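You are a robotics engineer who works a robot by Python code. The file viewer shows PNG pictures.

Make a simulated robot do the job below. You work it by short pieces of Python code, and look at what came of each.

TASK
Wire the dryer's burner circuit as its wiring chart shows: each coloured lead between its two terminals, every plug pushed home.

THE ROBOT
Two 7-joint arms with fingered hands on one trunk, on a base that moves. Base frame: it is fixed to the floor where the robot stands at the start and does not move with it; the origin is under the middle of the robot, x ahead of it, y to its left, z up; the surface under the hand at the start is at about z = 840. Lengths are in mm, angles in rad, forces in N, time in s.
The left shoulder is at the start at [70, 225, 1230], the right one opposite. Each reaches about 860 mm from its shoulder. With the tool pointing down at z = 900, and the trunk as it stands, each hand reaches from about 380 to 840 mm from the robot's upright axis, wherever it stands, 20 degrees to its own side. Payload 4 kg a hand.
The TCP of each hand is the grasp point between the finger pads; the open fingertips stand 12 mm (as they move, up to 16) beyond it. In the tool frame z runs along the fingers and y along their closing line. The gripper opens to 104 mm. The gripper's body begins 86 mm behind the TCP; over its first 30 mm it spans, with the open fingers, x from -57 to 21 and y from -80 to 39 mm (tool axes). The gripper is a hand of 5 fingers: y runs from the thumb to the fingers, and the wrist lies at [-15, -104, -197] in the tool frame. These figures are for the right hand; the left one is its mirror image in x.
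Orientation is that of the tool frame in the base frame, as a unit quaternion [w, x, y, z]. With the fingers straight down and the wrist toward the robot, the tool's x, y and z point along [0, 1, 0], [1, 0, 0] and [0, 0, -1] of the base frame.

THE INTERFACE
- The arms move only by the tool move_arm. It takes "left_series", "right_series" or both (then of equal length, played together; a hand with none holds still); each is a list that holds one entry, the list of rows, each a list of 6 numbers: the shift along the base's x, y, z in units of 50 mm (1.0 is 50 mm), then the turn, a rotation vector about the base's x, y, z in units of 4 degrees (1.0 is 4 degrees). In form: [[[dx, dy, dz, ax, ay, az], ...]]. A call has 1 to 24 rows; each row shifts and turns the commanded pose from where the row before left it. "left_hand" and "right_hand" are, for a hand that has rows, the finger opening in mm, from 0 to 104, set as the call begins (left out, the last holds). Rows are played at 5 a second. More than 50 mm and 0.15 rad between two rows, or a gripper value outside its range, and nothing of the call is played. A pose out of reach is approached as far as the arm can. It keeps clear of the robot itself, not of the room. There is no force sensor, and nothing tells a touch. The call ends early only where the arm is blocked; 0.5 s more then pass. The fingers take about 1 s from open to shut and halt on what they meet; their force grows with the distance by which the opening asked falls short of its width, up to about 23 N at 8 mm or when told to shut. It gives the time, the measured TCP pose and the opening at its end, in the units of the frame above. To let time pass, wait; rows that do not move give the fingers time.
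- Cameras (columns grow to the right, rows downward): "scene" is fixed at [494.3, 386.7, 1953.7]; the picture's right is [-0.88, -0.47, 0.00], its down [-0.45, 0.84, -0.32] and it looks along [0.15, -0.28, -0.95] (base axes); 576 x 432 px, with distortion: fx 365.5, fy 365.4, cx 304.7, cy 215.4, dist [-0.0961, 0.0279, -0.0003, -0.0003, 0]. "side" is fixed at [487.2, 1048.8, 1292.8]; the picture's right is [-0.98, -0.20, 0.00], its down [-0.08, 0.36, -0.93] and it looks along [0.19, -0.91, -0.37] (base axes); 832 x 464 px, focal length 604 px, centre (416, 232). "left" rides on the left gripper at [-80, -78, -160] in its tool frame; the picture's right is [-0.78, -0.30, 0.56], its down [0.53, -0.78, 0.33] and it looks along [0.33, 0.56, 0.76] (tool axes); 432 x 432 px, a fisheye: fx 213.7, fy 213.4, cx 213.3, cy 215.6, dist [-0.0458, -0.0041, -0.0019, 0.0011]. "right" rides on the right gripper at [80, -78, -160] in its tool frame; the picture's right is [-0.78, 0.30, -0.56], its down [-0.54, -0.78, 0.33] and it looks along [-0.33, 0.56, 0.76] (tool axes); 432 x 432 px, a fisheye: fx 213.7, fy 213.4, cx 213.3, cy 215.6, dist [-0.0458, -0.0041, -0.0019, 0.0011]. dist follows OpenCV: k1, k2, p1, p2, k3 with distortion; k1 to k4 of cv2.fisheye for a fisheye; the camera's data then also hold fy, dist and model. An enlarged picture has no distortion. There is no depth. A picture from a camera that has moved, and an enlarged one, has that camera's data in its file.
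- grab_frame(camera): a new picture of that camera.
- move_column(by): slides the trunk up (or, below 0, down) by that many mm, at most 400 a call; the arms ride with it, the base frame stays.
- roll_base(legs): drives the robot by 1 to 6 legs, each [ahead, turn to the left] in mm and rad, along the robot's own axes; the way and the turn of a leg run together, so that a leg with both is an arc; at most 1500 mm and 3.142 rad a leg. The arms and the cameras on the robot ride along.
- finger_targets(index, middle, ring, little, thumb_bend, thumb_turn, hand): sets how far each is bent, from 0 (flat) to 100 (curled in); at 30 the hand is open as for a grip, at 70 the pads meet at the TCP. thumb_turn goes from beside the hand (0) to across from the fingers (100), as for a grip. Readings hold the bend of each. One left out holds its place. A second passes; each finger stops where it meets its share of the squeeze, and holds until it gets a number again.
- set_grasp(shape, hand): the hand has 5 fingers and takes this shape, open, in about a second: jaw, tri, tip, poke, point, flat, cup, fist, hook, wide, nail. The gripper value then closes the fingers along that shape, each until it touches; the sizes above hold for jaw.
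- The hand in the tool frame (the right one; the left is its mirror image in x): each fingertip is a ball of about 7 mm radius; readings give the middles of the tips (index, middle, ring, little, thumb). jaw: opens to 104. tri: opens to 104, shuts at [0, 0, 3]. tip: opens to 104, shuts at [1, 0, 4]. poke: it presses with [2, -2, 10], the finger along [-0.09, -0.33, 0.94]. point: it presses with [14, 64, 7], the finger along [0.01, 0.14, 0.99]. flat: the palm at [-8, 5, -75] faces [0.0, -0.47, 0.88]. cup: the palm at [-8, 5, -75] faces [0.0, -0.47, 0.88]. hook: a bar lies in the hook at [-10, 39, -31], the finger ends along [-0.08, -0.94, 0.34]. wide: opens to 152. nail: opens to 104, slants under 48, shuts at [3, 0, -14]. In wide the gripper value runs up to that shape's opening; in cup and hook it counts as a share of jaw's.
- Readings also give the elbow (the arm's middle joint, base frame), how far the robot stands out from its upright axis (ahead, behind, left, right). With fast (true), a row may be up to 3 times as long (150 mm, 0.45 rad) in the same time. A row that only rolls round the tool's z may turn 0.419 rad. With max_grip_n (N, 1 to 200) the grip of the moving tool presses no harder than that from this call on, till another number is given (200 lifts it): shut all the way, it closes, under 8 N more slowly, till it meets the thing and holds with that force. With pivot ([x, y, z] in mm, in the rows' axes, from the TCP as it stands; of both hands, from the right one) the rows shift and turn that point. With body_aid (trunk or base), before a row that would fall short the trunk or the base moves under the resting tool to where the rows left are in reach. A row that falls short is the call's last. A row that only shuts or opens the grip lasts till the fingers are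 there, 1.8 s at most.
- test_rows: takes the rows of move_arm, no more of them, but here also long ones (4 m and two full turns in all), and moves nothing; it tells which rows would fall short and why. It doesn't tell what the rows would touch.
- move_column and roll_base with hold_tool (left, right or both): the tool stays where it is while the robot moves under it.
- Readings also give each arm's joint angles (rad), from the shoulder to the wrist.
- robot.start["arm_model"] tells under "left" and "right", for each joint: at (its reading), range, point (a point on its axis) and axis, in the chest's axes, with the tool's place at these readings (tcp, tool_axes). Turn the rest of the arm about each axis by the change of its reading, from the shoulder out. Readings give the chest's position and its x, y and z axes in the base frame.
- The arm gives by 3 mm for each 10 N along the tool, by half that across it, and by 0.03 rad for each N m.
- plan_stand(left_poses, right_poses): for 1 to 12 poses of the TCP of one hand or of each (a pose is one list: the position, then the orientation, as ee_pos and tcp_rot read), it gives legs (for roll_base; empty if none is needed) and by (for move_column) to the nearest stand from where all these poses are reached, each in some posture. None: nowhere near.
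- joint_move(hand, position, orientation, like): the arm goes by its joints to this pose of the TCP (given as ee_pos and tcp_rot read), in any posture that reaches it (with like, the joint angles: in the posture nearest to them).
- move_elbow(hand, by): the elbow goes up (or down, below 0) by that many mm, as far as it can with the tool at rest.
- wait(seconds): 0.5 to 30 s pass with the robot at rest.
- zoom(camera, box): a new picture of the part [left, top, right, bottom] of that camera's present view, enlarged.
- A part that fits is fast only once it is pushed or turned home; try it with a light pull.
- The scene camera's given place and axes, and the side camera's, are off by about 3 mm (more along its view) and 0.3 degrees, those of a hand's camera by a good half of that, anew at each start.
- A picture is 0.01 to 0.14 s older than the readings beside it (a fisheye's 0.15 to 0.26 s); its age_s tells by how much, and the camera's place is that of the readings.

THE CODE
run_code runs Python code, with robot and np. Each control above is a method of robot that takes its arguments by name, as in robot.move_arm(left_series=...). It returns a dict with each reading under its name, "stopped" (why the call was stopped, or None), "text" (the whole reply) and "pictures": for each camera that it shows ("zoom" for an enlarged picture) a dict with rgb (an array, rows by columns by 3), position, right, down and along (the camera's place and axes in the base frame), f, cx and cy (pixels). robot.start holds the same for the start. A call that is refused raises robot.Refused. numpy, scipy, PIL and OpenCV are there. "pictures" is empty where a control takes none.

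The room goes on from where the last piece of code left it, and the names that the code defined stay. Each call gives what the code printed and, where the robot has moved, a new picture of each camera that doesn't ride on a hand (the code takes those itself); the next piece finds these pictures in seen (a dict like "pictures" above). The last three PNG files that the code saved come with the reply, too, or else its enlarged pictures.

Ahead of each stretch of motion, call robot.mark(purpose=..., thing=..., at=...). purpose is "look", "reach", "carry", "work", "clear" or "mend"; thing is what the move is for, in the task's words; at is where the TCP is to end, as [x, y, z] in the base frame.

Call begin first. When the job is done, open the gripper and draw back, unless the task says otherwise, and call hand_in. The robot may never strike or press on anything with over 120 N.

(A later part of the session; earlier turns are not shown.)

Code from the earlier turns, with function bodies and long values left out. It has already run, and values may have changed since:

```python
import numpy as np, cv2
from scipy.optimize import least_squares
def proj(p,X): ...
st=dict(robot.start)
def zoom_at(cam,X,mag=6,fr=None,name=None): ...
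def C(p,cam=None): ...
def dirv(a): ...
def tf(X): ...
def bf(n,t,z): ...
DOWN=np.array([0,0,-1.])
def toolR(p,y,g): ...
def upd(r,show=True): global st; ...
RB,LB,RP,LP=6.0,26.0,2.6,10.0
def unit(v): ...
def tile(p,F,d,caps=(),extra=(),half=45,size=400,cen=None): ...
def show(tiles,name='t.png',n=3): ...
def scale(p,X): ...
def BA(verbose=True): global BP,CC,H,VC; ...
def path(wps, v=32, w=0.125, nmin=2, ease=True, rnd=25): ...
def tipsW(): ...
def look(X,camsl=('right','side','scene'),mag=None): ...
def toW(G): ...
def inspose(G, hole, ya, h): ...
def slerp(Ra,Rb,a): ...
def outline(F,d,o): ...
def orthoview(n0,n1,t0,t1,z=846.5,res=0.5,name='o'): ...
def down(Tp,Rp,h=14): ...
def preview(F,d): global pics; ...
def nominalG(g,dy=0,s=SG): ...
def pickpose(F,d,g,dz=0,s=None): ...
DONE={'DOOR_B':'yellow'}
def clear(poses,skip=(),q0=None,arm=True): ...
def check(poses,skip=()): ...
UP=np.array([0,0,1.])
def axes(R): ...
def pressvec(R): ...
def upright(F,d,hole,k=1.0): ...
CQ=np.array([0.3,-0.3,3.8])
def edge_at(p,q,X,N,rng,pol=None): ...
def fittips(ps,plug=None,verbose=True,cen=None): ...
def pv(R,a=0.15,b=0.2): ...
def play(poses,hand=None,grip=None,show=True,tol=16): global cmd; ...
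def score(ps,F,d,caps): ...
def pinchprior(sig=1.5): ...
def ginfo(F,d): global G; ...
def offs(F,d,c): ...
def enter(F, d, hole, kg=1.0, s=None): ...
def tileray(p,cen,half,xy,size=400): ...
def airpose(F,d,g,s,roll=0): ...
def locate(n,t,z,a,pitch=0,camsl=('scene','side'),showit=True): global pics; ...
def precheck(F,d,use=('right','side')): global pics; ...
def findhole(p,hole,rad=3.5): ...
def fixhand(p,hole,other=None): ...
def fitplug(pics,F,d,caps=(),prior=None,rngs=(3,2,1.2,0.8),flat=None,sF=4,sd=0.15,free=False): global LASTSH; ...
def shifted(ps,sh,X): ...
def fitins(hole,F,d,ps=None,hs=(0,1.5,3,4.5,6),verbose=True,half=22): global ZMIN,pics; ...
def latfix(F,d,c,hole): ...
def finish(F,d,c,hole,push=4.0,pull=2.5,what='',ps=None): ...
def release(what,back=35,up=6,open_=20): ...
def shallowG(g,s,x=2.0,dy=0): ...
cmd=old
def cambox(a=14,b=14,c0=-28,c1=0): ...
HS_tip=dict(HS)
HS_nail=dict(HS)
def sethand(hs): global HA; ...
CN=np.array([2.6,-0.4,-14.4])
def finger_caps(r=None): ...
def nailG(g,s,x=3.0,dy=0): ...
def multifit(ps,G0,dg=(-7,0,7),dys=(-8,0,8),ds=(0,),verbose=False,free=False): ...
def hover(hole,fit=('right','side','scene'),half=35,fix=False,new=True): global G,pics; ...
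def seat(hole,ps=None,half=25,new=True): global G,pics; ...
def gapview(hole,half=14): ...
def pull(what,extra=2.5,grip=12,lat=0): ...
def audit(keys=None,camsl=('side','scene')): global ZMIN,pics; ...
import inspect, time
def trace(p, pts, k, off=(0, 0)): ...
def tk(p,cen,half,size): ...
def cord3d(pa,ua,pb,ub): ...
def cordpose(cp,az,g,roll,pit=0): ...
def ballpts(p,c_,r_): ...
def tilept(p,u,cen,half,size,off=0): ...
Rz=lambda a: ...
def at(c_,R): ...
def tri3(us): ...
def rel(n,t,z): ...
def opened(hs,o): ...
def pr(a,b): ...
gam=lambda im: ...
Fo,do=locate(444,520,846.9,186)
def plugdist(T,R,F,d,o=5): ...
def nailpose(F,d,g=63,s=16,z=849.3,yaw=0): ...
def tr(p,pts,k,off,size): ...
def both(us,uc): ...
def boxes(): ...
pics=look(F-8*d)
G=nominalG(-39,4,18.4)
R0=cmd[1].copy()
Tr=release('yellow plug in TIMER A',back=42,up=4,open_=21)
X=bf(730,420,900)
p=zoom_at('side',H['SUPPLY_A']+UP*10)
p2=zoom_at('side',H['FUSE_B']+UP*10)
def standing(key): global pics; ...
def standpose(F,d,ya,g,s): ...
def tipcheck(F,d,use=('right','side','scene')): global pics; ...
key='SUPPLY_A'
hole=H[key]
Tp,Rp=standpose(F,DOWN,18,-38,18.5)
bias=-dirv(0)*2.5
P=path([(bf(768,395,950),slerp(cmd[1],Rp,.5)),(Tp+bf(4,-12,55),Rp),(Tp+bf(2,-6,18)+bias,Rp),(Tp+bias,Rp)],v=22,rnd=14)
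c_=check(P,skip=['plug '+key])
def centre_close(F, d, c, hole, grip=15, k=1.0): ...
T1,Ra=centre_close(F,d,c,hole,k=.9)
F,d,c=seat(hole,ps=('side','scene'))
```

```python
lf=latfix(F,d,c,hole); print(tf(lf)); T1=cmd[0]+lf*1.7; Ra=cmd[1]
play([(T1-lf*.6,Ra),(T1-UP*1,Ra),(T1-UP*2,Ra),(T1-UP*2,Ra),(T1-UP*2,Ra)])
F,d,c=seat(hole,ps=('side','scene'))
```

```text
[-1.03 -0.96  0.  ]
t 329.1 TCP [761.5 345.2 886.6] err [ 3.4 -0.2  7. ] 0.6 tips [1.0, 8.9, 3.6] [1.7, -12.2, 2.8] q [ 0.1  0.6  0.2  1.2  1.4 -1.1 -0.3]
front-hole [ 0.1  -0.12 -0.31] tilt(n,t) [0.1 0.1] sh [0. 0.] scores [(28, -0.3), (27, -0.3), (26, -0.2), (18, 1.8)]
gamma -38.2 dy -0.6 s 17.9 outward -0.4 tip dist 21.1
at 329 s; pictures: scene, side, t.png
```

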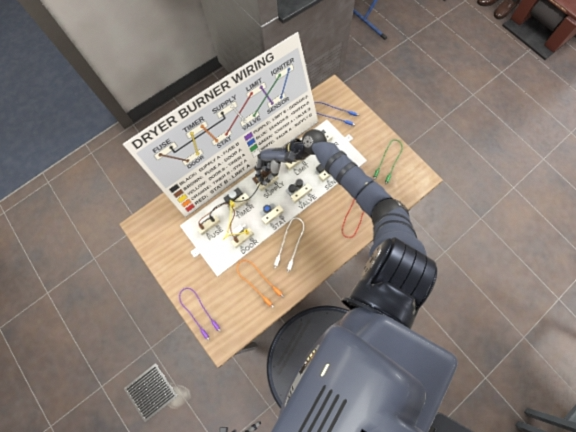

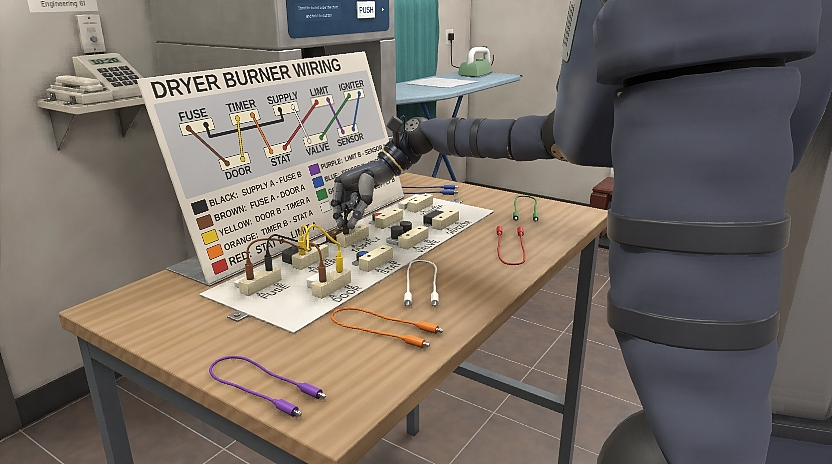

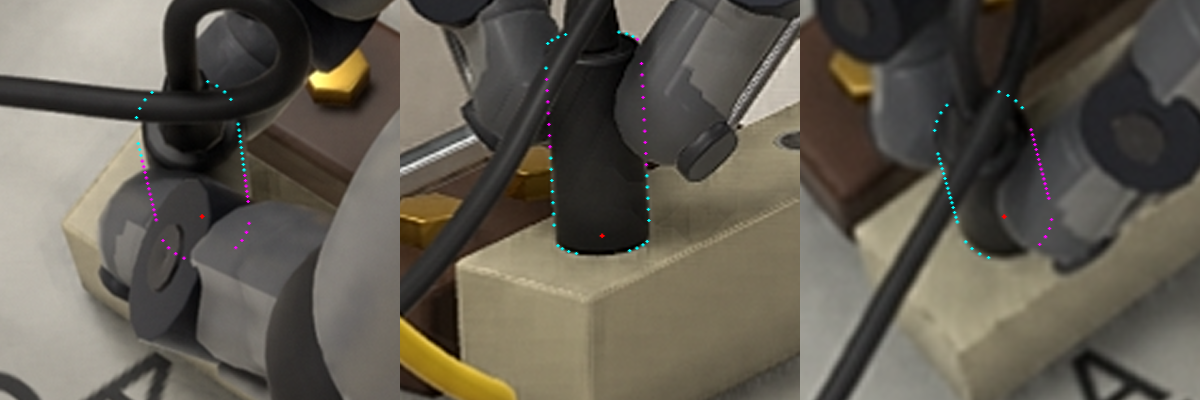

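```python
R0=cmd[1].copy(); key='DOOR_B'; hole=H[key]; F,d=standing(key); Tp,Rp=standpose(F,d,15,-38,17.5)
Tr=release('black plug in SUPPLY A',back=45,up=4,open_=21)
sethand(opened(HS_tip,6))
P=path([(Tr,R0),(bf(715,335,945),slerp(R0,Rp,.5)),(Tp-Rp[:,2]*55,Rp),(Tp-Rp[:,2]*14,Rp),(Tp,Rp)],v=28,rnd=16); c_=check(P,skip=['plug '+key,'plug SUPPLY_A']); sethand(HS_tip); assert c_>3
play(P[:3]); robot.mark(purpose='mend',thing='yellow plug standing proud in DOOR B',at=list(Tp))
play(P[3:]+[P[-1]]*2); time.sleep(.6); c=tipcheck(F,d)
```

```text
front-hole [-0.21  0.06  2.93] tilt(n,t) [-3.   1.2] sh [0. 0.] scores [(76, 2.9), (76, 2.9), (76, 2.9)]
t 330.0 TCP [762.1 344.9 887. ] err [ 1.9 -0.3  0.4] 0.3 tips [-0.8, 13.6, 4.3] [1.4, -18.2, 2.8] q [ 0.1  0.6  0.2  1.2  1.4 -1.1 -0.3]
rows 12 ik 0.0 margin 0.62 | DOOR:14(ttip,11), SUPPLY:22(ttip,0), DOORc:22(itip,11), SUPPLYc:24(itip,0)
t 331.2 TCP [751.6 324.2 933.6] err [ 1.6 -0.3  0.9] 0.3 tips [-0.3, 17.0, 4.2] [-0.2, -19.3, 2.9] q [ 0.   0.7  0.2  1.4  1.4 -1.1 -0.2]
t 333.4 TCP [658.9 483.2 891.1] err [2.5 1.1 0.4] 0.2 tips [-0.3, 17.0, 4.2] [-0.2, -19.3, 2.9] q [-0.2  0.4  0.1  1.8  1.  -0.9  0.1]
tip shift [0.3 0.4 1.2] [-0.1 -0. ] edges 84
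outward -0.1 y -2.4 s 18.9
at 333 s; pictures: scene, side, t.png
```

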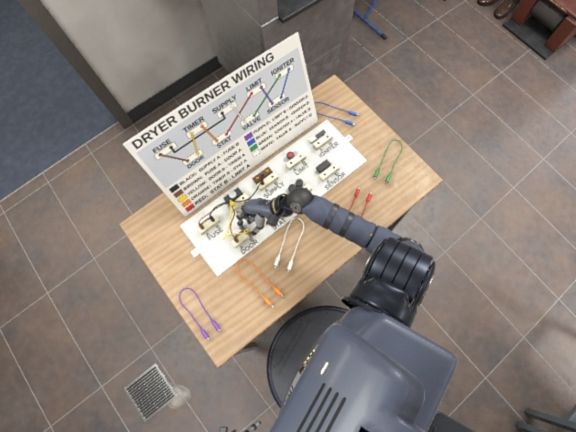

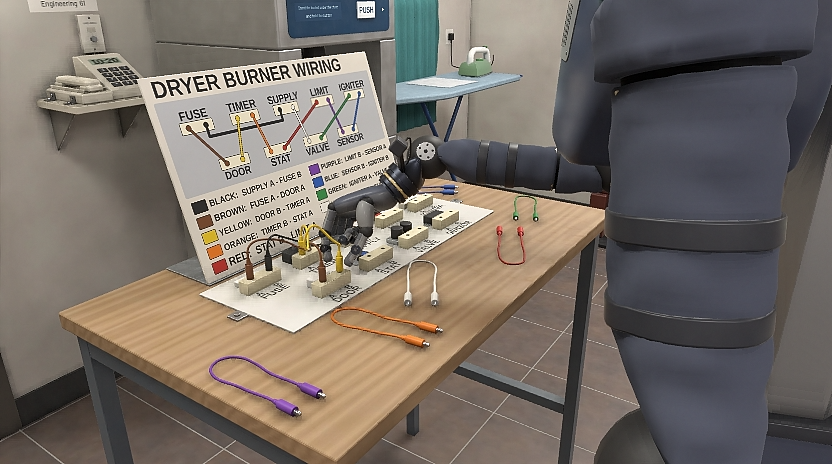

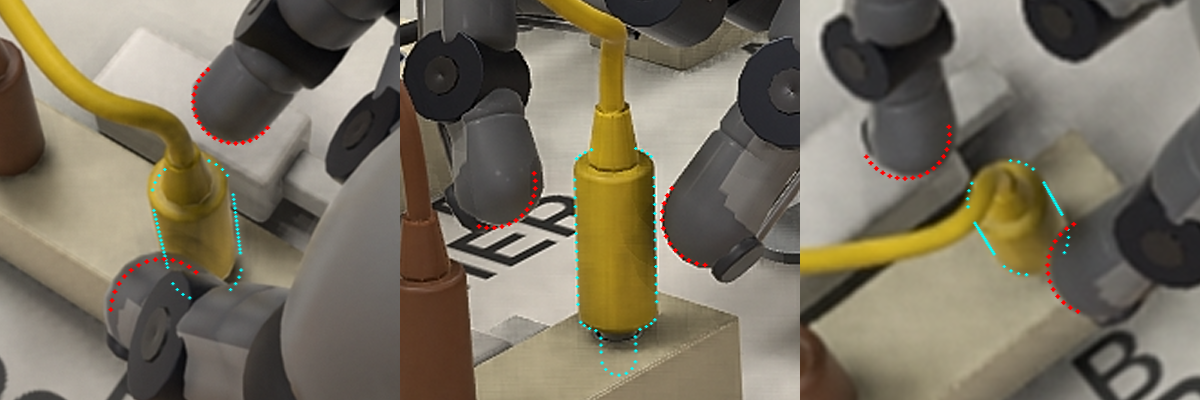

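```python
T1,Ra=centre_close(F,d,c,hole,k=1.0); T1=T1-dirv(15)*0.6-dirv(105)*0.6
robot.mark(purpose='work',thing='push the yellow plug home in DOOR B',at=list(T1-UP*11))
play([(T1-UP*z,Ra) for z in(2,4.5,7,9,11,11,11)],hand=0,grip=17)
F,d,c=seat(hole,ps=('side','scene'))
```

```text
t 335.4 TCP [656.7 481.7 892.5] err [2.6 0.3 1.9] 0.2 tips [0.4, 11.3, 3.5] [0.1, -11.0, 2.7] q [-0.2  0.4  0.1  1.8  1.  -0.9  0.2]
t 337.0 TCP [658.9 478.9 885.5] err [ 4.1 -1.3  5.9] 0.5 tips [2.7, 11.3, 4.5] [2.0, -10.7, 1.7] q [-0.2  0.4  0.1  1.8  1.  -0.8  0.1]
front-hole [ 0.01 -0.01 -0.44] tilt(n,t) [-0.3  0.3] sh [0. 0.] scores [(50, -0.4), (50, -0.4), (49, -0.4), (49, -0.4)]
gamma -36.8 dy -2.6 s 17.5 outward 1.9 tip dist 22.0
at 337 s; pictures: scene, side, t.png
```

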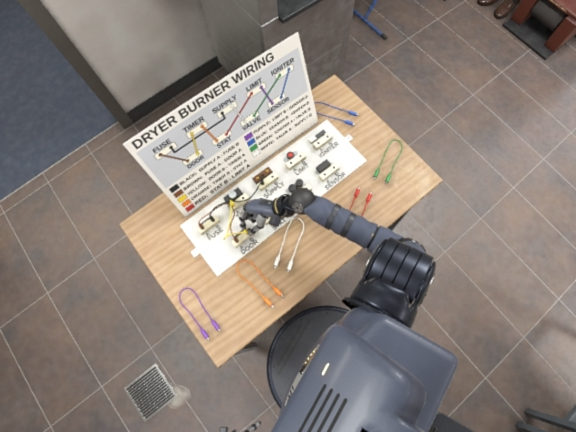

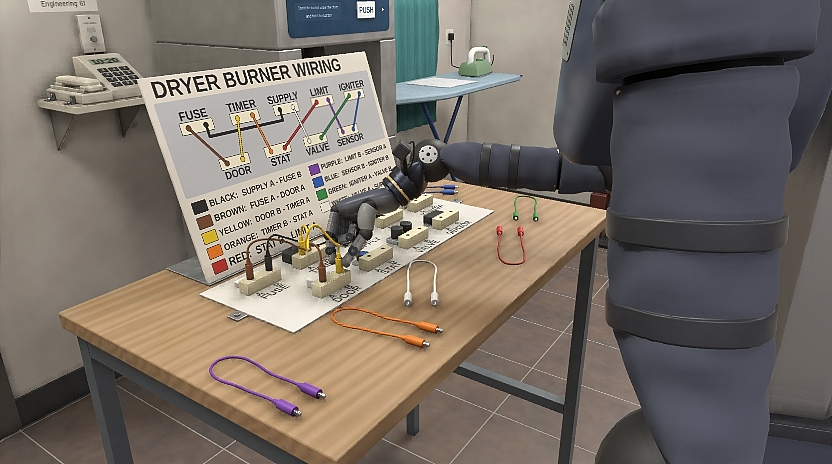

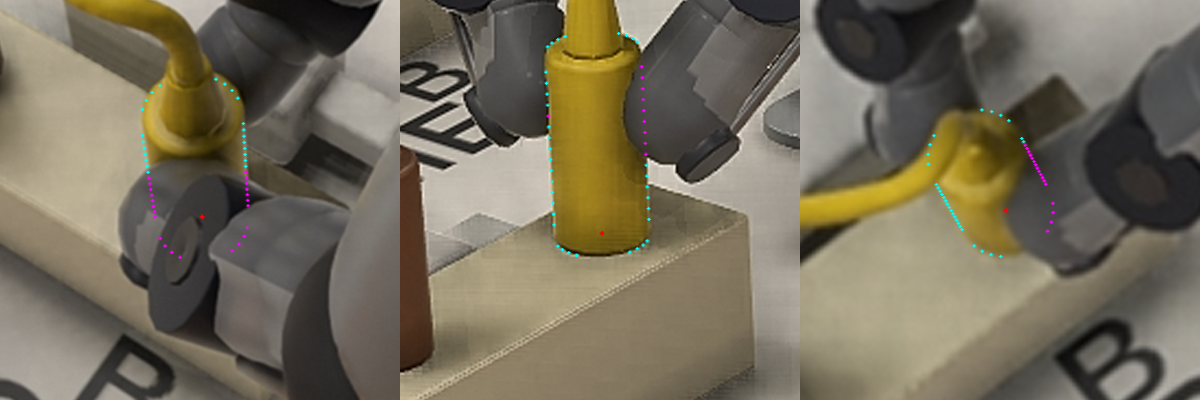

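```python
pull('yellow plug in DOOR B',extra=0.3,grip=12); F,d,c=seat(hole,ps=('side','scene')); assert F[2]-hole[2]<0.1
R0=cmd[1].copy(); Tp,Rp=nailpose(Fo,do,63,17,849.3,-15); Tp=Tp-Rp[:,1]*1.8
Tr=release('yellow plug in DOOR B',back=42,up=4,open_=21)
P=path([(Tr,R0),(bf(600,455,945),slerp(R0,Rp,.3)),(bf(510,500,935),slerp(R0,Rp,.8)),(Tp+UP*70,Rp)],v=32,w=.135); c_=check(P,skip=['plug DOOR_B']); assert c_>3
play(P[:3]); robot.mark(purpose='reach',thing='first plug of the orange lead',at=list(Tp)); play(P[3:])
r=upd(robot.set_grasp(shape='nail',hand='right')); sethand(HS_nail)
audit()
X=bf(745,430,885); ps=look(X,('side','scene')); show([tile(p,None,None,half=60,size=700,cen=X) for p in ps],'u.png')
```

```text
t 338.3 TCP [657.4 480.3 888.1] err [2.5 0.1 1.5] 0.2 tips [1.0, 10.8, 3.9] [1.4, -10.3, 2.6] q [-0.2  0.4  0.1  1.8  1.  -0.8  0.1]
front-hole [-0.02 -0.03 -0.28] tilt(n,t) [0.1 0.3] sh [0. 0.] scores [(44, -0.3), (44, -0.4), (44, -0.4), (43, -0.4)]
gamma -36.5 dy -2.8 s 19.1 outward 0.9 tip dist 21.1
t 339.2 TCP [657.9 480.2 889. ] err [ 1.6 -0.1  0.9] 0.1 tips [0.2, 16.8, 4.9] [0.1, -17.4, 3.2] q [-0.2  0.4  0.1  1.8  1.  -0.8  0.1]
rows 12 ik 0.0 margin 0.48 | DOOR:24(ttip,0), DOORc:34(itip,0), plug DOOR_A:35(itip,0), STAT:41(ldip,0)
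t 340.3 TCP [640.5 456.5 934.7] err [3.4 0.9 1.2] 0.2 tips [0.1, 18.1, 4.1] [0.8, -17.6, 3.5] q [-0.2  0.6  0.1  1.9  1.1 -1.   0.1]
t 342.5 TCP [458.1 522.8 904.6] err [ 0.2  1.5 -0.7] 0.1 tips [0.1, 18.1, 4.1] [0.8, -17.6, 3.5] q [-0.1  0.6 -0.3  2.   1.2 -1.3 -0.5]
t 343.4 stop None TCP [458.6 522.5 904.7] gap 96.7 q [-0.13  0.65 -0.33  2.03  1.25 -1.28 -0.46] elb [ 335.  173. 1072.] chest z 1338.3
DOOR_B front-hole [-0.03 -0.05 -0.43] tilt(n,t) [0.2 0.2] sh [0. 0.] scores [(81, -0.4), (80, -0.4)]
FUSE_A front-hole [ 0.19 -0.27 -0.41] tilt(n,t) [ 0.8 -0.4] sh [0. 0.] scores [(79, -0.4), (79, -0.4)]
DOOR_A front-hole [ 0.02  0.03 -0.27] tilt(n,t) [0.3 1.2] sh [0. 0.] scores [(85, -0.3), (85, -0.2)]
SUPPLY_A front-hole [ 0.07 -0.14 -0.3 ] tilt(n,t) [0.1 0.6] sh [0. 0.] scores [(58, -0.3), (57, -0.3)]
FUSE_B front-hole [ 0.05 -0.12 -0.39] tilt(n,t) [-0.2 -0.9] sh [0. 0.] scores [(81, -0.4), (80, -0.4)]
TIMER_A front-hole [ 0.03 -0.08 -0.35] tilt(n,t) [-0.1  0.2] sh [0. 0.] scores [(57, -0.3), (56, -0.3)]
at 356 s; pictures: scene, side, t.png, u.png
```

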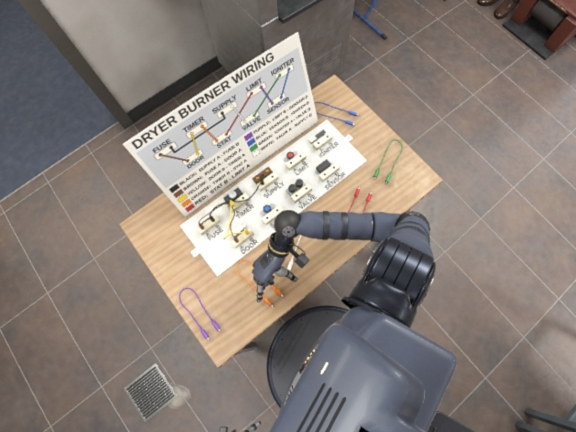

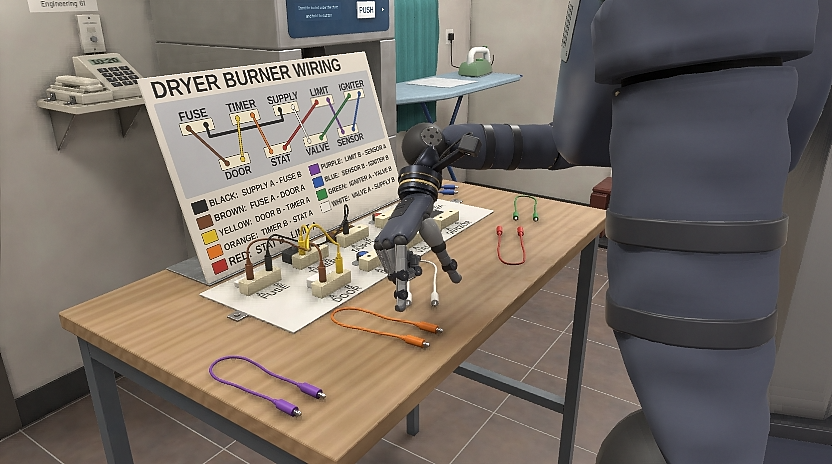

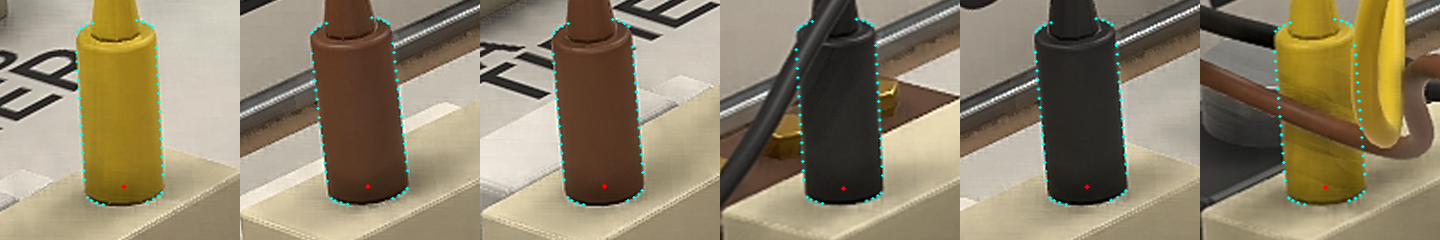

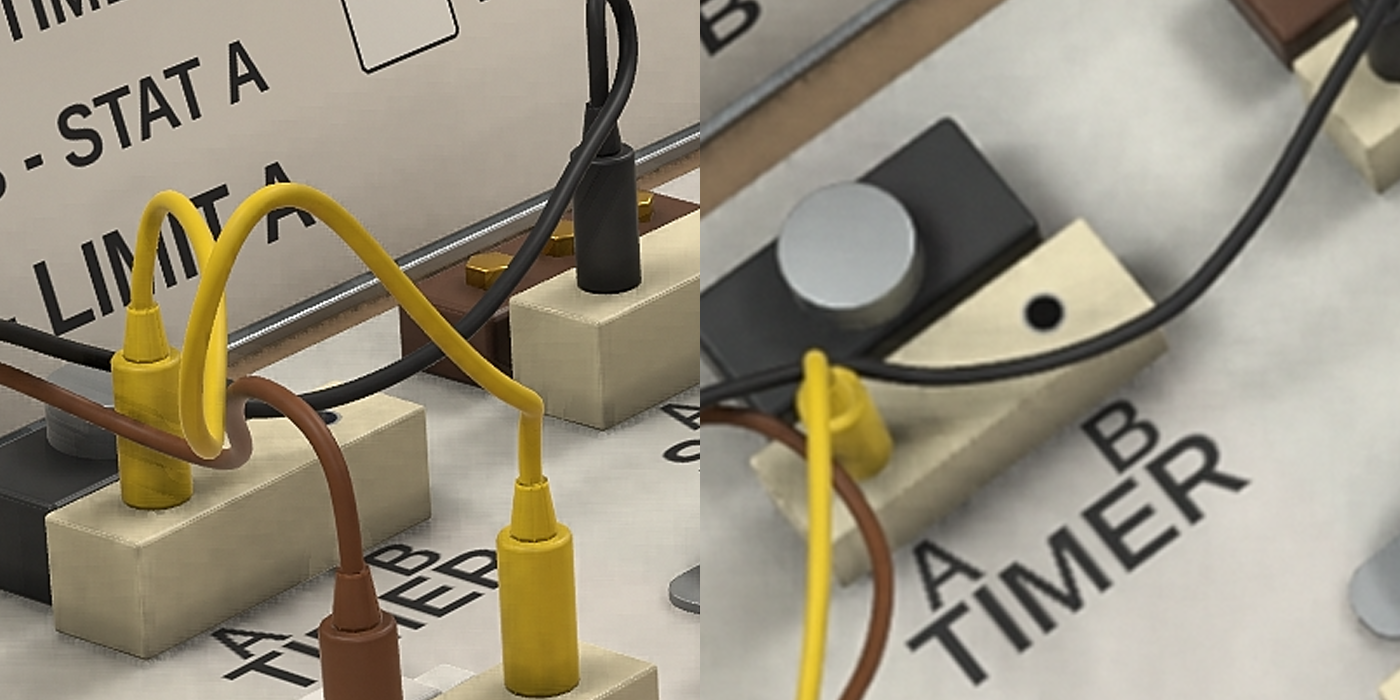

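```python
ks,kc=tk(ps[0],X,60,700),tk(ps[1],X,60,700)
KB=cord3d(ps[0],tr(ps[0],[(255,411),(300,404),(350,391),(400,372),(450,343),(500,295)],ks,0,700),ps[1],tr(ps[1],[(850,368),(900,374),(950,375),(1000,370),(1050,359),(1100,343),(1160,315),(1210,270),(1260,205),(1310,125)],kc,700,700))
def handoff(F,d,half=35):
    # where the hand camera sees the plug, laid back on the plug's own height
    global pics
    pics=look(F-12*d,('right','side')); p=pics[0]; q=C(p); caps=finger_caps(); best_=None
    for a in(-2.5,0,2.5):
        for b in(-2.5,0,2.5):
            F0=F+d*a+np.cross(UP,d)*b
            F1,d1,n,e=fitplug([p],F0,d,caps=caps,rngs=(2,1.2,.7),prior=lambda F_,d_:[(F_[2]-F[2])/.05,(d_[2]-d[2])/.005,np.cross(d_,d)[2]/.02])
            sc=score([p],F1,d1,caps)
            if best_ is None or sc>best_[0]: best_=(sc,F1,d1)
    sc,F1,d1=best_; print('hand cam sees it at',tf(F1-F).round(1),'score',round(sc))
    tw=tipsW(); ex=[x+(F-F1) for x in tw]
    show([tile(p,F1,d1,caps=caps,half=half,cen=F-12*d,size=500,extra=tw),tile(pics[1],F,d,caps=caps,half=half,cen=F-12*d,size=500,extra=ex)])
    return F1
P=path([(Tp+UP*13,Rp)],v=12); check(P); play(P+[P[-1]]*4,hand=20); time.sleep(.4); r=upd(robot.wait(seconds=.5)); print(r['right_fingertips'])
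Fa=handoff(Fo,do)
```

```text
[755.  443.8 876.2] 0.16
[750.8 437.  876.1] 0.11
[746.7 428.8 876.6] 0.14
[743.1 420.2 878. ] 0.09
[739.9 410.5 880.9] 0.03
[740.6 396.3 884.9] 0.05
rows 7 ik 0.0 margin 0.49 | table:16(rpip,6), plug DOOR_A:95(p1,6), plug DOOR_B:97(p3,6), DOOR:99(lmcp,6)
t 361.1 TCP [460.3 522.2 849.3] err [2.4 0.9 1. ] 0.1 tips [3.5, 17.4, -14.1] [2.3, -17.4, -15.6] q [-0.1  0.6 -0.4  1.9  1.2 -1.2 -0.6]
t 361.6 stop None TCP [460.3 522.2 849.3] gap 20.1 q [-0.14  0.6  -0.38  1.87  1.24 -1.2  -0.6 ] elb [ 328.  182. 1062.] chest z 1338.3
[[3.5, 17.4, -14.1], [-9.2, -3.4, -47.0], [-24.5, -7.1, -55.1], [-35.8, -7.3, -62.1], [2.3, -17.4, -15.6]]
hand cam sees it at [-0.1 -0.9 -0. ] score 33
at 362 s; pictures: scene, side, t.png
```

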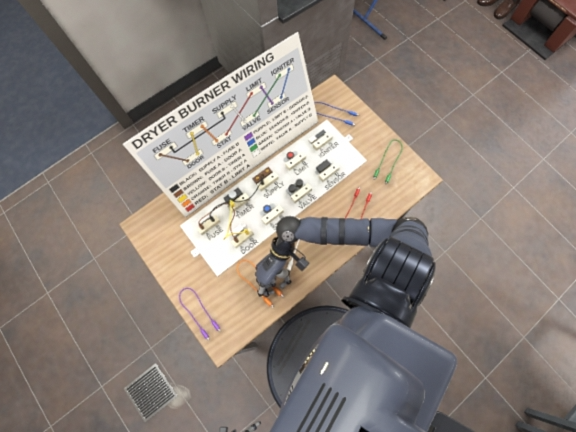

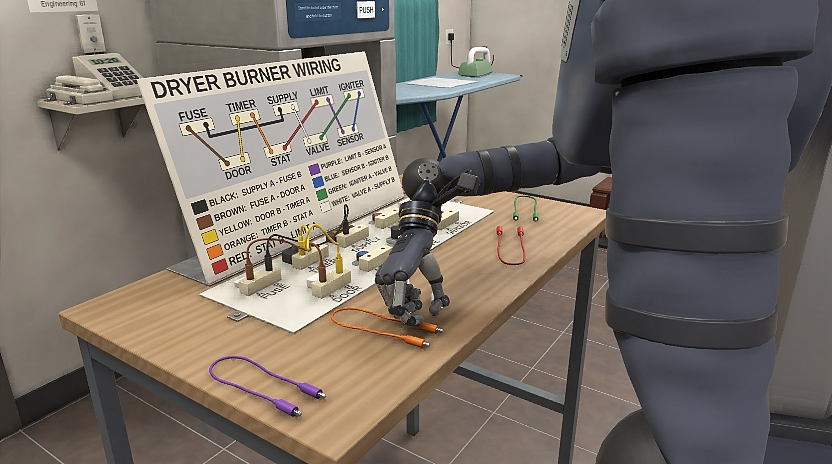

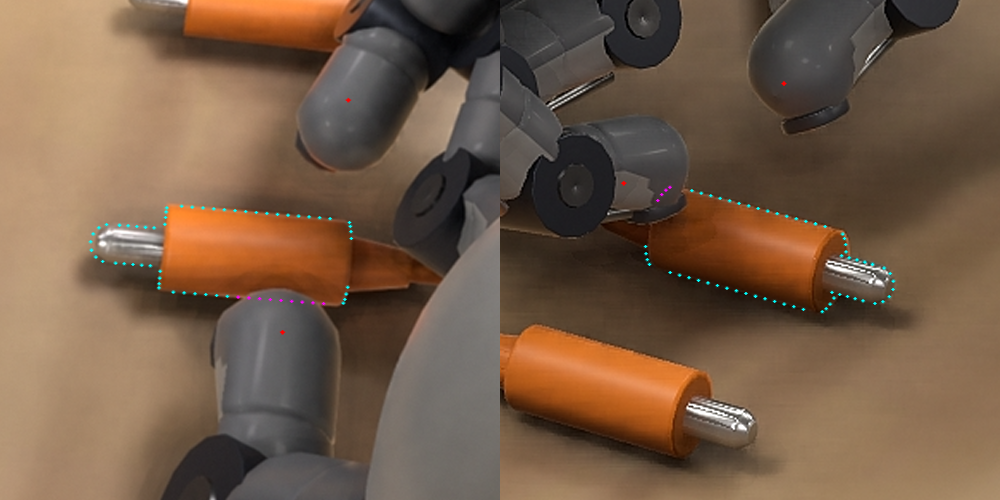

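```python
src=inspect.getsource(fittips).replace("def fittips(","def fitnails(").replace("back=[R@unit(np.array([0.1,0.4,-0.9])),R@unit(np.array([0.05,-0.45,-0.9]))]; nail=[R@unit(np.array([0,0.9,0.45])),R@unit(np.array([0,-0.9,0.45]))]",
 "back=[R@unit(np.array([0.06,0.97,-0.25])),R@unit(np.array([0.0,-0.97,-0.25]))]; nail=[R@unit(np.array([0,0.1,1.])),R@unit(np.array([0,-0.1,1.]))]").replace("for rng in(3,2,1.2,0.8)","for rng in(4,3,2,1.2,0.8)").replace("x[:3]/1.2","x[:3]/2").replace("<0.62","<0.55")
exec(src)
def nailcheck(F,d,use=('side','scene')):
    # tips from the fixed cameras, and from the hand camera the plug's place relative to them
    global pics
    pics=look(F-14*d+UP*6); c=fitnails([p for p in pics if p['cam'] in use],(F,d),cen=F-14*d+UP*8); return c
c=nailcheck(Fo,do); print(tf(c).round(1),'wanted',tf(Tp+Rp@CN+UP*13).round(1))
```

```text
tip shift [-0.4 -2.7  1.5] [-0.6 -0.5] edges 50
[464.  518.8 865.3] wanted [462.  520.3 862.3]
at 362 s; pictures: t.png
```

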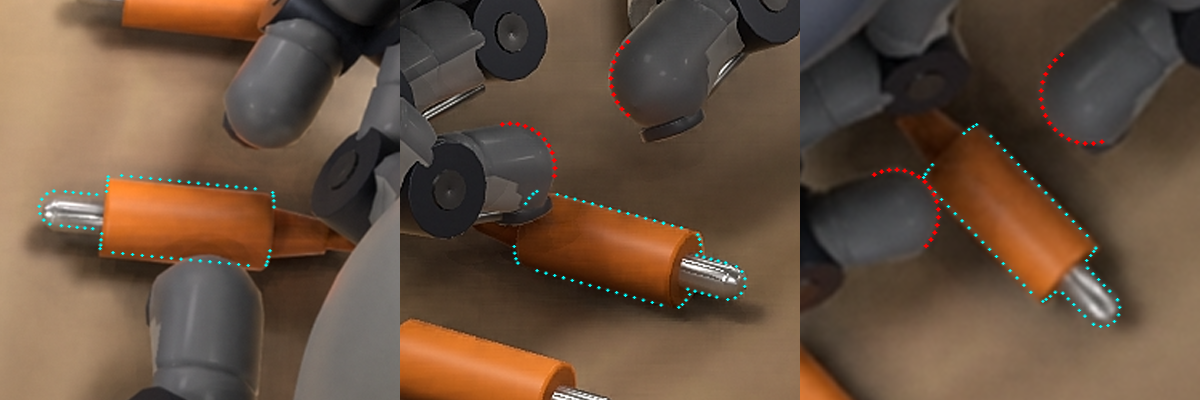

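```python
want=Fo-15.5*do-Rp[:,1]*1.5; want[2]=849.3; Tg=cmd[0]+(want-c); print(tf(Tg-Tp).round(1))
P=[(Tg+UP*z,Rp) for z in(9,4,1,0,0)]; check(P); play(P); time.sleep(.5)
c=nailcheck(Fo,do); print(tf(c).round(1),'wanted',tf(want).round(1),st['right_fingertips'])
```

```text
[-3.5  1.6 -3. ]
rows 5 ik 0.0 margin 0.66 | table:-0(rpip,3), plug DOOR_B:97(p3,3), plug DOOR_A:97(p1,3), DOOR:98(lmcp,3)
t 362.7 TCP [455.9 523.4 834.7] err [1.4 0.5 2.4] 0.1 tips [3.5, 17.4, -14.1] [2.3, -17.4, -15.6] q [-0.1  0.6 -0.4  1.8  1.2 -1.2 -0.6]
tip shift [ 0.9 -1.7  0.3] [-0.6 -0.4] edges 54
[460.9 521.  849.5] wanted [460.5 520.4 849.3] [[3.5, 17.4, -14.1], [-9.2, -3.4, -47.0], [-24.5, -7.1, -55.1], [-35.8, -7.3, -62.1], [2.3, -17.4, -15.6]]
at 363 s; pictures: scene, side, t.png
```

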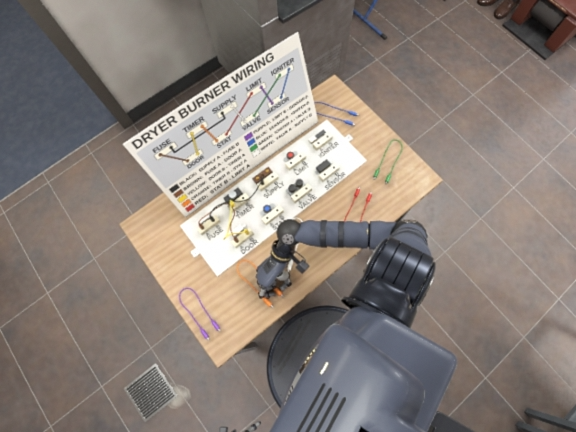

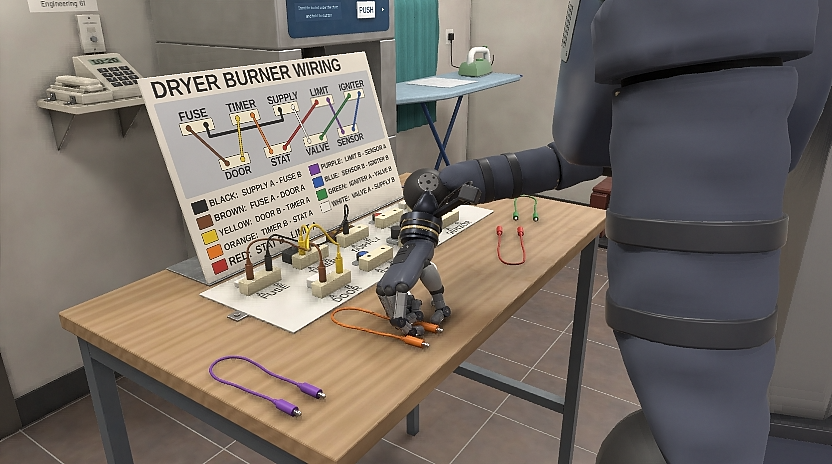

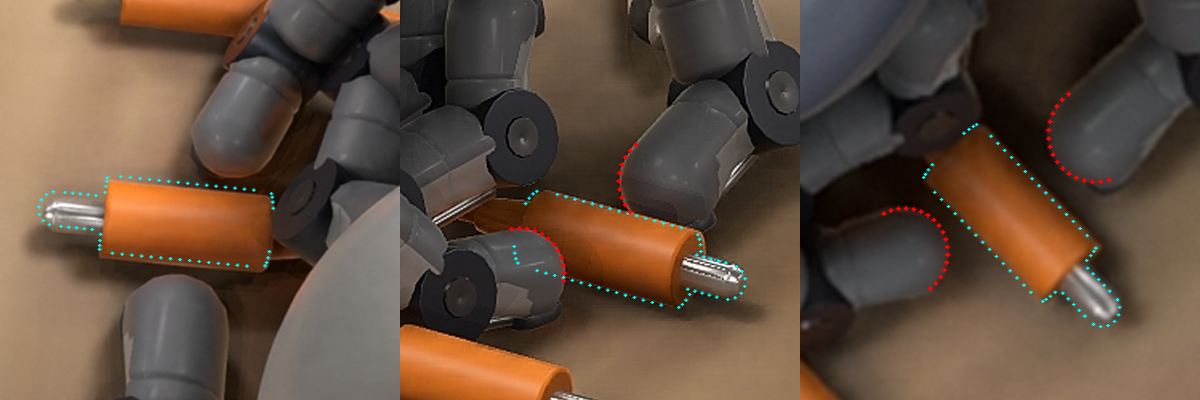

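```python
Tg=cmd[0]-UP*.8
play([(Tg,Rp)]*5,hand=0,grip=5)
robot.mark(purpose='carry',thing='first plug of the orange lead to TIMER B',at=list(H['TIMER_B']+UP*25))
play([(Tg+UP*z,Rp) for z in(5,13,21,26,26,26)]); time.sleep(.6)
def nailG_meas(g=63,s=15.5,dy=0):
    global pics,G
    G=nailG(g,s,dy=dy); F,d=toW(G); pics=look(F-8*d); F,d=multifit(pics,G,free=True); ginfo(F,d)
    show([tile(p,F,d,half=30,cen=F-10*d) for p in shifted(pics,LASTSH,F)]); print(G,LASTSH); return F,d
F,d=nailG_meas()
```

```text
t 365.1 TCP [456.2 523.1 834.3] err [1.8 0.2 2.8] 0.1 tips [2.7, 10.7, -14.8] [2.8, -12.4, -15.4] q [-0.1  0.6 -0.4  1.8  1.2 -1.2 -0.6]
t 366.5 TCP [458.2 522.7 858.2] err [ 3.8 -0.3  0.7] 0.1 tips [2.7, 9.8, -13.4] [2.8, -12.4, -15.4] q [-0.1  0.6 -0.4  1.9  1.2 -1.2 -0.6]
score 67 gamma 63.2 dy -8.4 s 17.6 outward 2.4 tip dist 22.2
(array([17.11, -4.35, -4.45]), array([ 0.88, -0.15,  0.45])) [0.81 0.78]
at 367 s; pictures: scene, side, t.png
```

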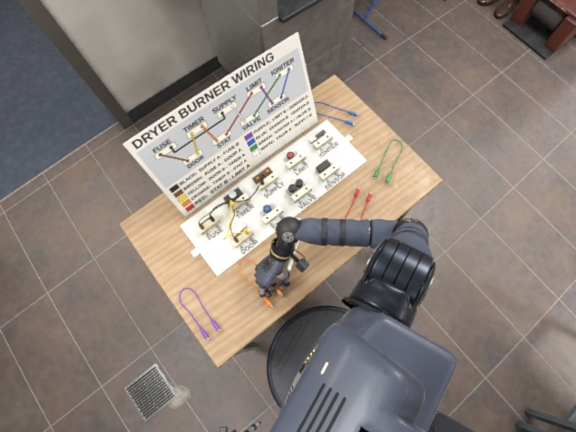

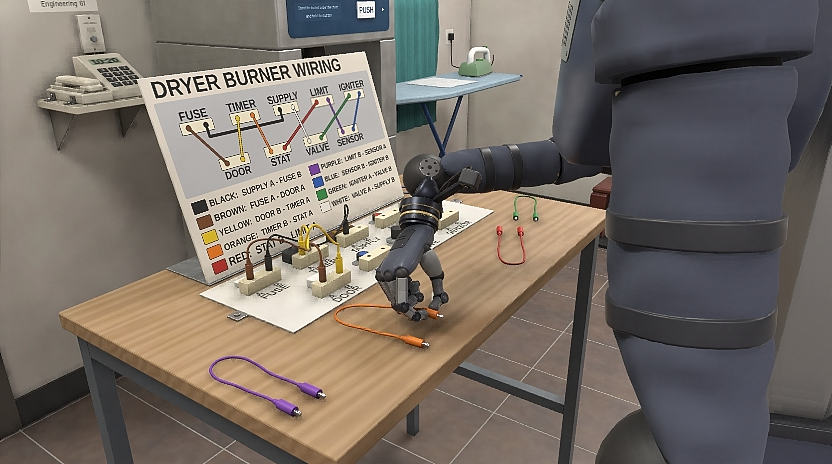

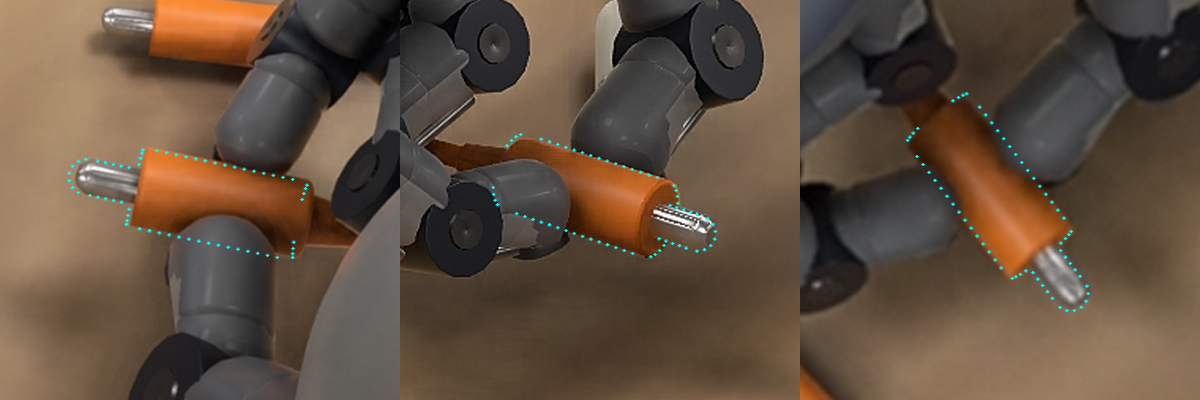

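```python
hole=H['TIMER_B']; G=nailG(63,17.3,x=2.6,dy=-5); Th,Rh=inspose(G,hole,109,11); R0=cmd[1].copy(); print(tf(Th))
clear([inspose(G,hole,109,-LP)],skip=['TIMER'])
W=[(bf(480,505,905),slerp(R0,Rh,.15)),(bf(570,450,945),slerp(R0,Rh,.55)),(bf(680,420,945),slerp(R0,Rh,.9)),(Th+bf(-12,-4,22),Rh),(Th,Rh)]
P=path(W,v=28,w=.12,rnd=18); c_=check(P); assert c_>3
robot.mark(purpose='carry',thing='first plug of the orange lead to TIMER B',at=list(Th))
r=play(P[:9],hand=0,grip=11); ft=np.array(r['right_fingertips']); assert ft[0][1]-ft[4][1]>17
play(P[9:]+[P[-1]]*2); time.sleep(.6)
F,d=hover(hole,fit=('right','side'))
```

```text
[768.26 430.13 902.61]
rows 1 ik 0.0 margin 0.29 | plug TIMER_A:5(idip,0), VALVE:15(cam,0), table:18(cam,0), plug SUPPLY_A:19(tmcp,0)
rows 18 ik 0.0 margin 0.32 | plug TIMER_A:7(idip,17), plug SUPPLY_A:22(tmcp,17), VALVE:26(cam,17), TIMER:31(ttip,17)
t 368.9 TCP [590.1 444.9 945.6] err [ 2.3 -0.3  0.6] 0.4 tips [4.2, 8.8, -14.2] [2.8, -12.4, -15.4] q [-0.4  0.9 -0.   2.2  1.3 -0.7 -1.3]
t 371.4 TCP [770.5 430.2 903.5] err [2.2 0.  0.9] 0.3 tips [4.2, 8.8, -14.2] [2.8, -12.4, -15.4] q [-0.1  0.6  0.   1.5  1.8 -0.8 -2.6]
score 34 gamma 46.6 dy 0.3 s 14.8 outward -3.1 tip dist 21.2
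tip-hole [ 3.4 -3.1 14.6] tilt [-13.4 -10. ]
at 372 s; pictures: scene, side, t.png
```

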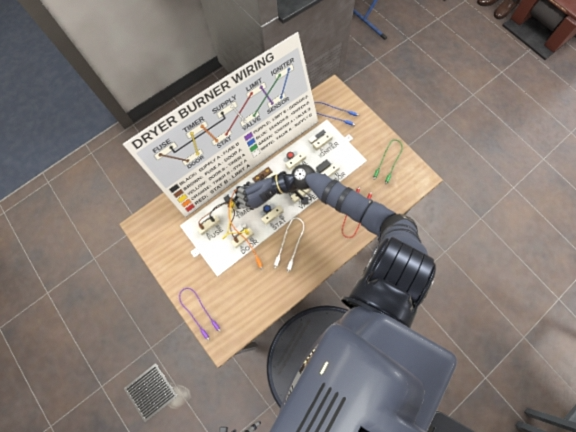

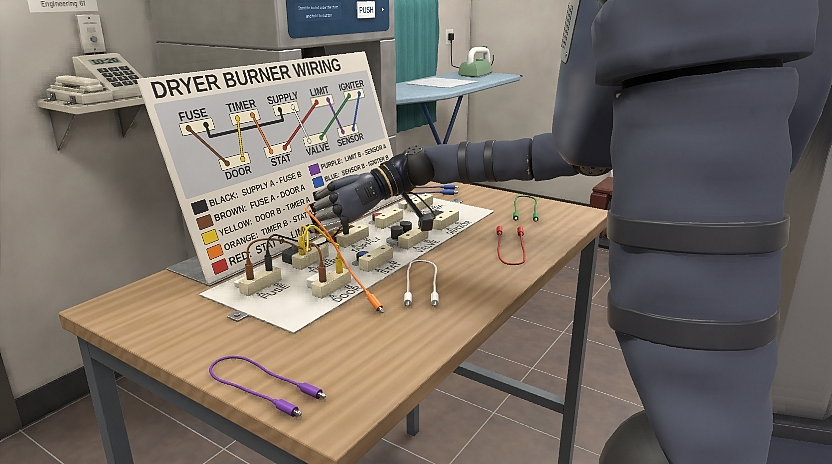

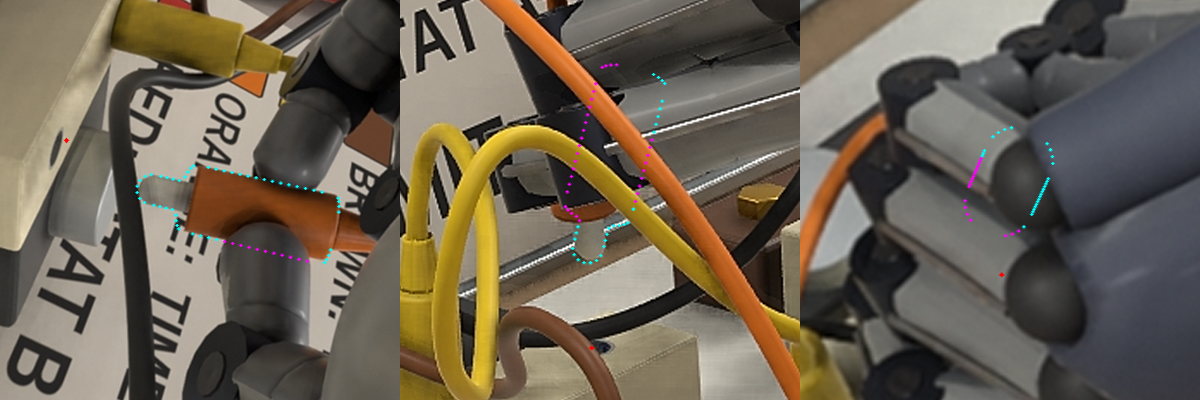

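```python
G=nailG(63,17.3,x=2.6,dy=-3); F,d=toW(G); cen=hole+UP*16; vert=[hole+UP*z for z in range(0,45,5)]
show([gam(tile(p,None,None,half=24,size=720,cen=cen,extra=vert)) for p in pics[:2]]+[gam(tile(p,F,d,half=24,size=720,cen=cen,extra=tipsW())) for p in pics[:2]],n=2)
```

```text
at 372 s; pictures: t.png
```

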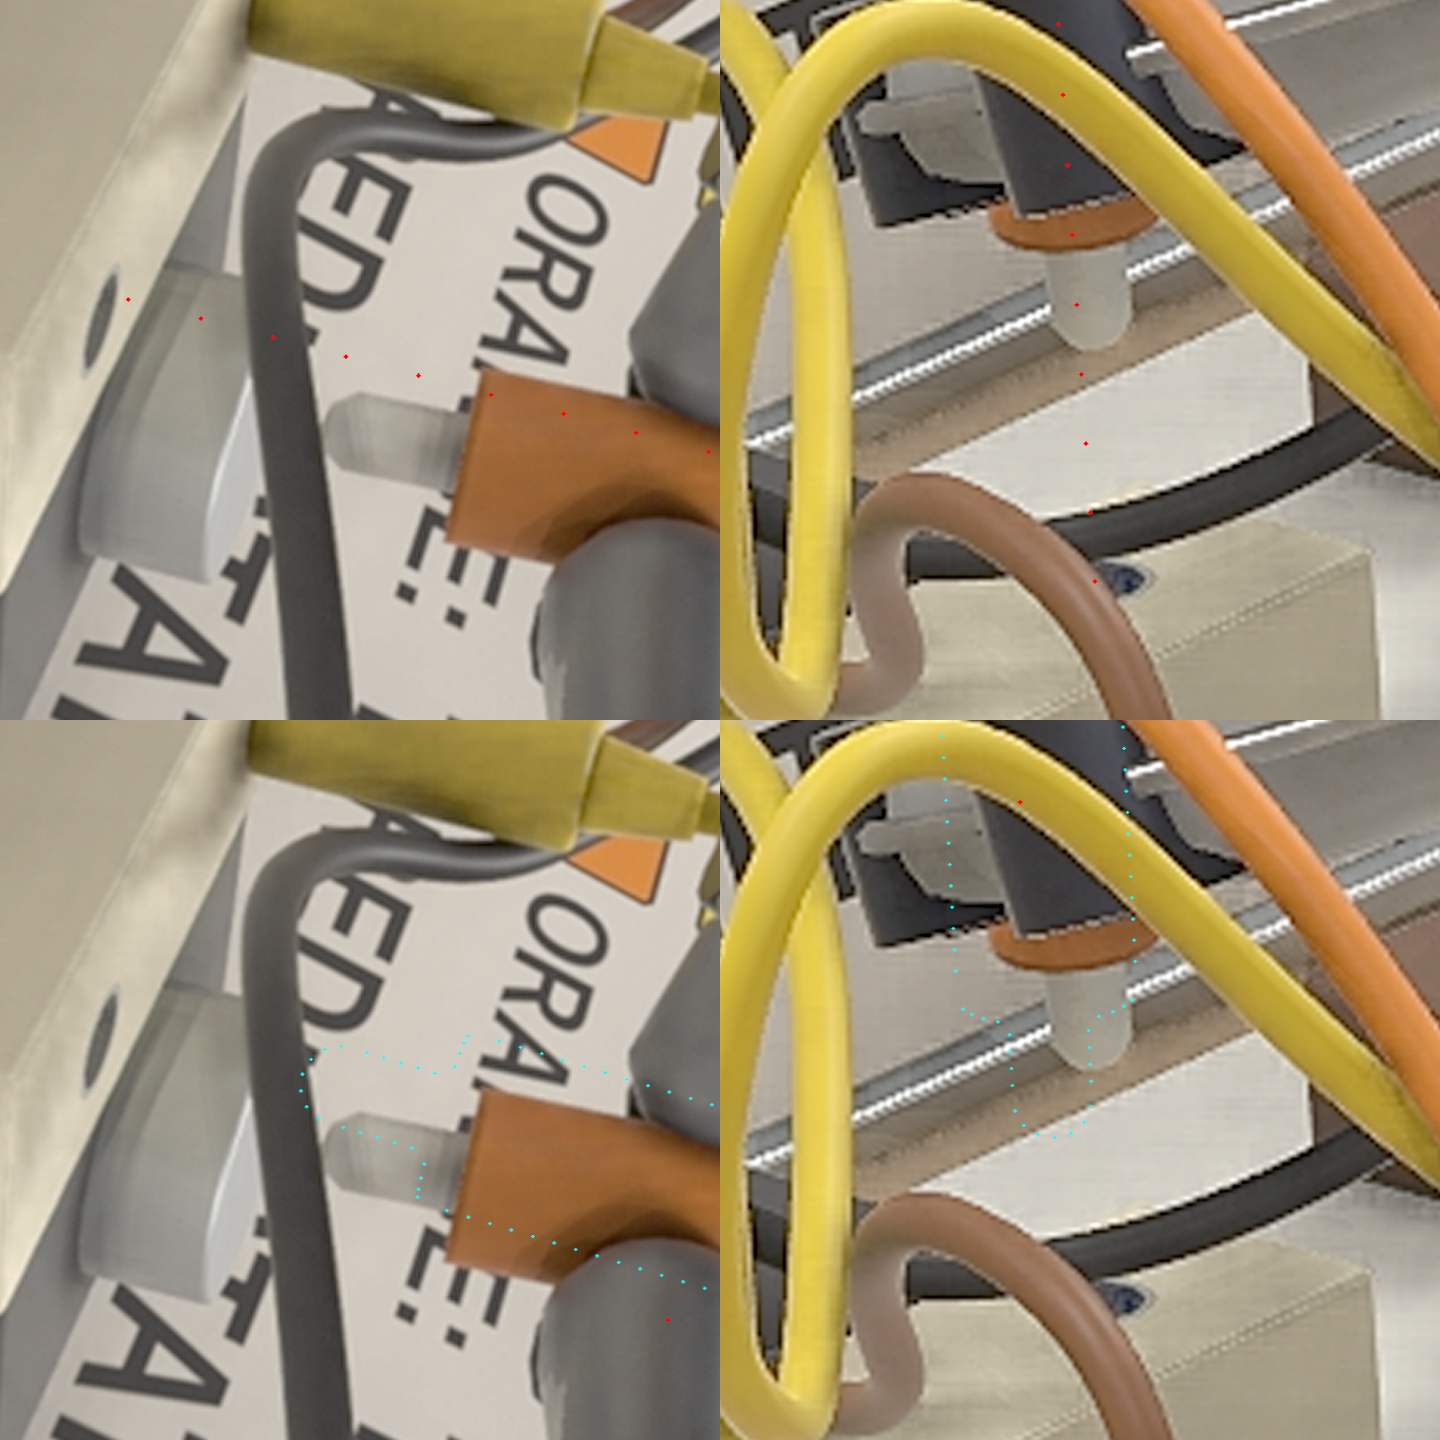

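```python
def manual(pts,holepx,cen,half,size):
    # pts: per picture a list of (s along the plug from its front face, tile pixel); holepx: where the socket is seen in the hand picture
    q=[C(p) for p in pics[:2]]; obs=[[(s,tilept(p,u,cen,half,size,size*i)) for s,u in pts[i]] for i,p in enumerate(pics[:2])]
    sh=tilept(pics[0],holepx,cen,half,size)-proj(q[0],hole) if holepx else np.zeros(2)
    def f(x):
        F=x[:3]; d=unit(np.array([x[3],x[4],-1.])); r=[]
        for i in(0,1):
            for s,u in obs[i]:
                e=(proj(q[i],F-s*d)+(sh if i==0 else 0)-u)/scale(pics[i],F); r+=list(e/.25)
        return np.array(r+list(x[3:]/.15))
    s_=least_squares(f,np.r_[hole+UP*20,0,0]); F=s_.x[:3]; d=unit(np.array([s_.x[3],s_.x[4],-1.]))
    print('tip-hole',tf(F+LP*d-hole).round(1),'tilt',np.degrees(tf(-d)[:2]).round(1),'res',(s_.fun*.25).round(1)); return F,d,sh/scale(pics[0],hole)
F,d,sh=manual([[(-10,(323,430)),(0,(464,457)),(9,(593,482))],[(-10,(1091,349)),(0,(1080,213))]],(102,320),cen,24,720)
ginfo(F,d)
show([gam(tile(p,F,d,half=24,size=500,cen=cen,extra=[hole])) for p in shifted(pics,sh,hole)[:2]])
```

```text
tip-hole [ 1.7 -2.8 15.7] tilt [-2.   2.8] res [-0.5 -0.2 -0.  -0.1  0.2  0.  -0.1 -0.2 -0.  -0.2  0.  -0.1]
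gamma 61.8 dy -8.4 s 14.1 outward 2.0 tip dist 21.2
at 372 s; pictures: t.png
```

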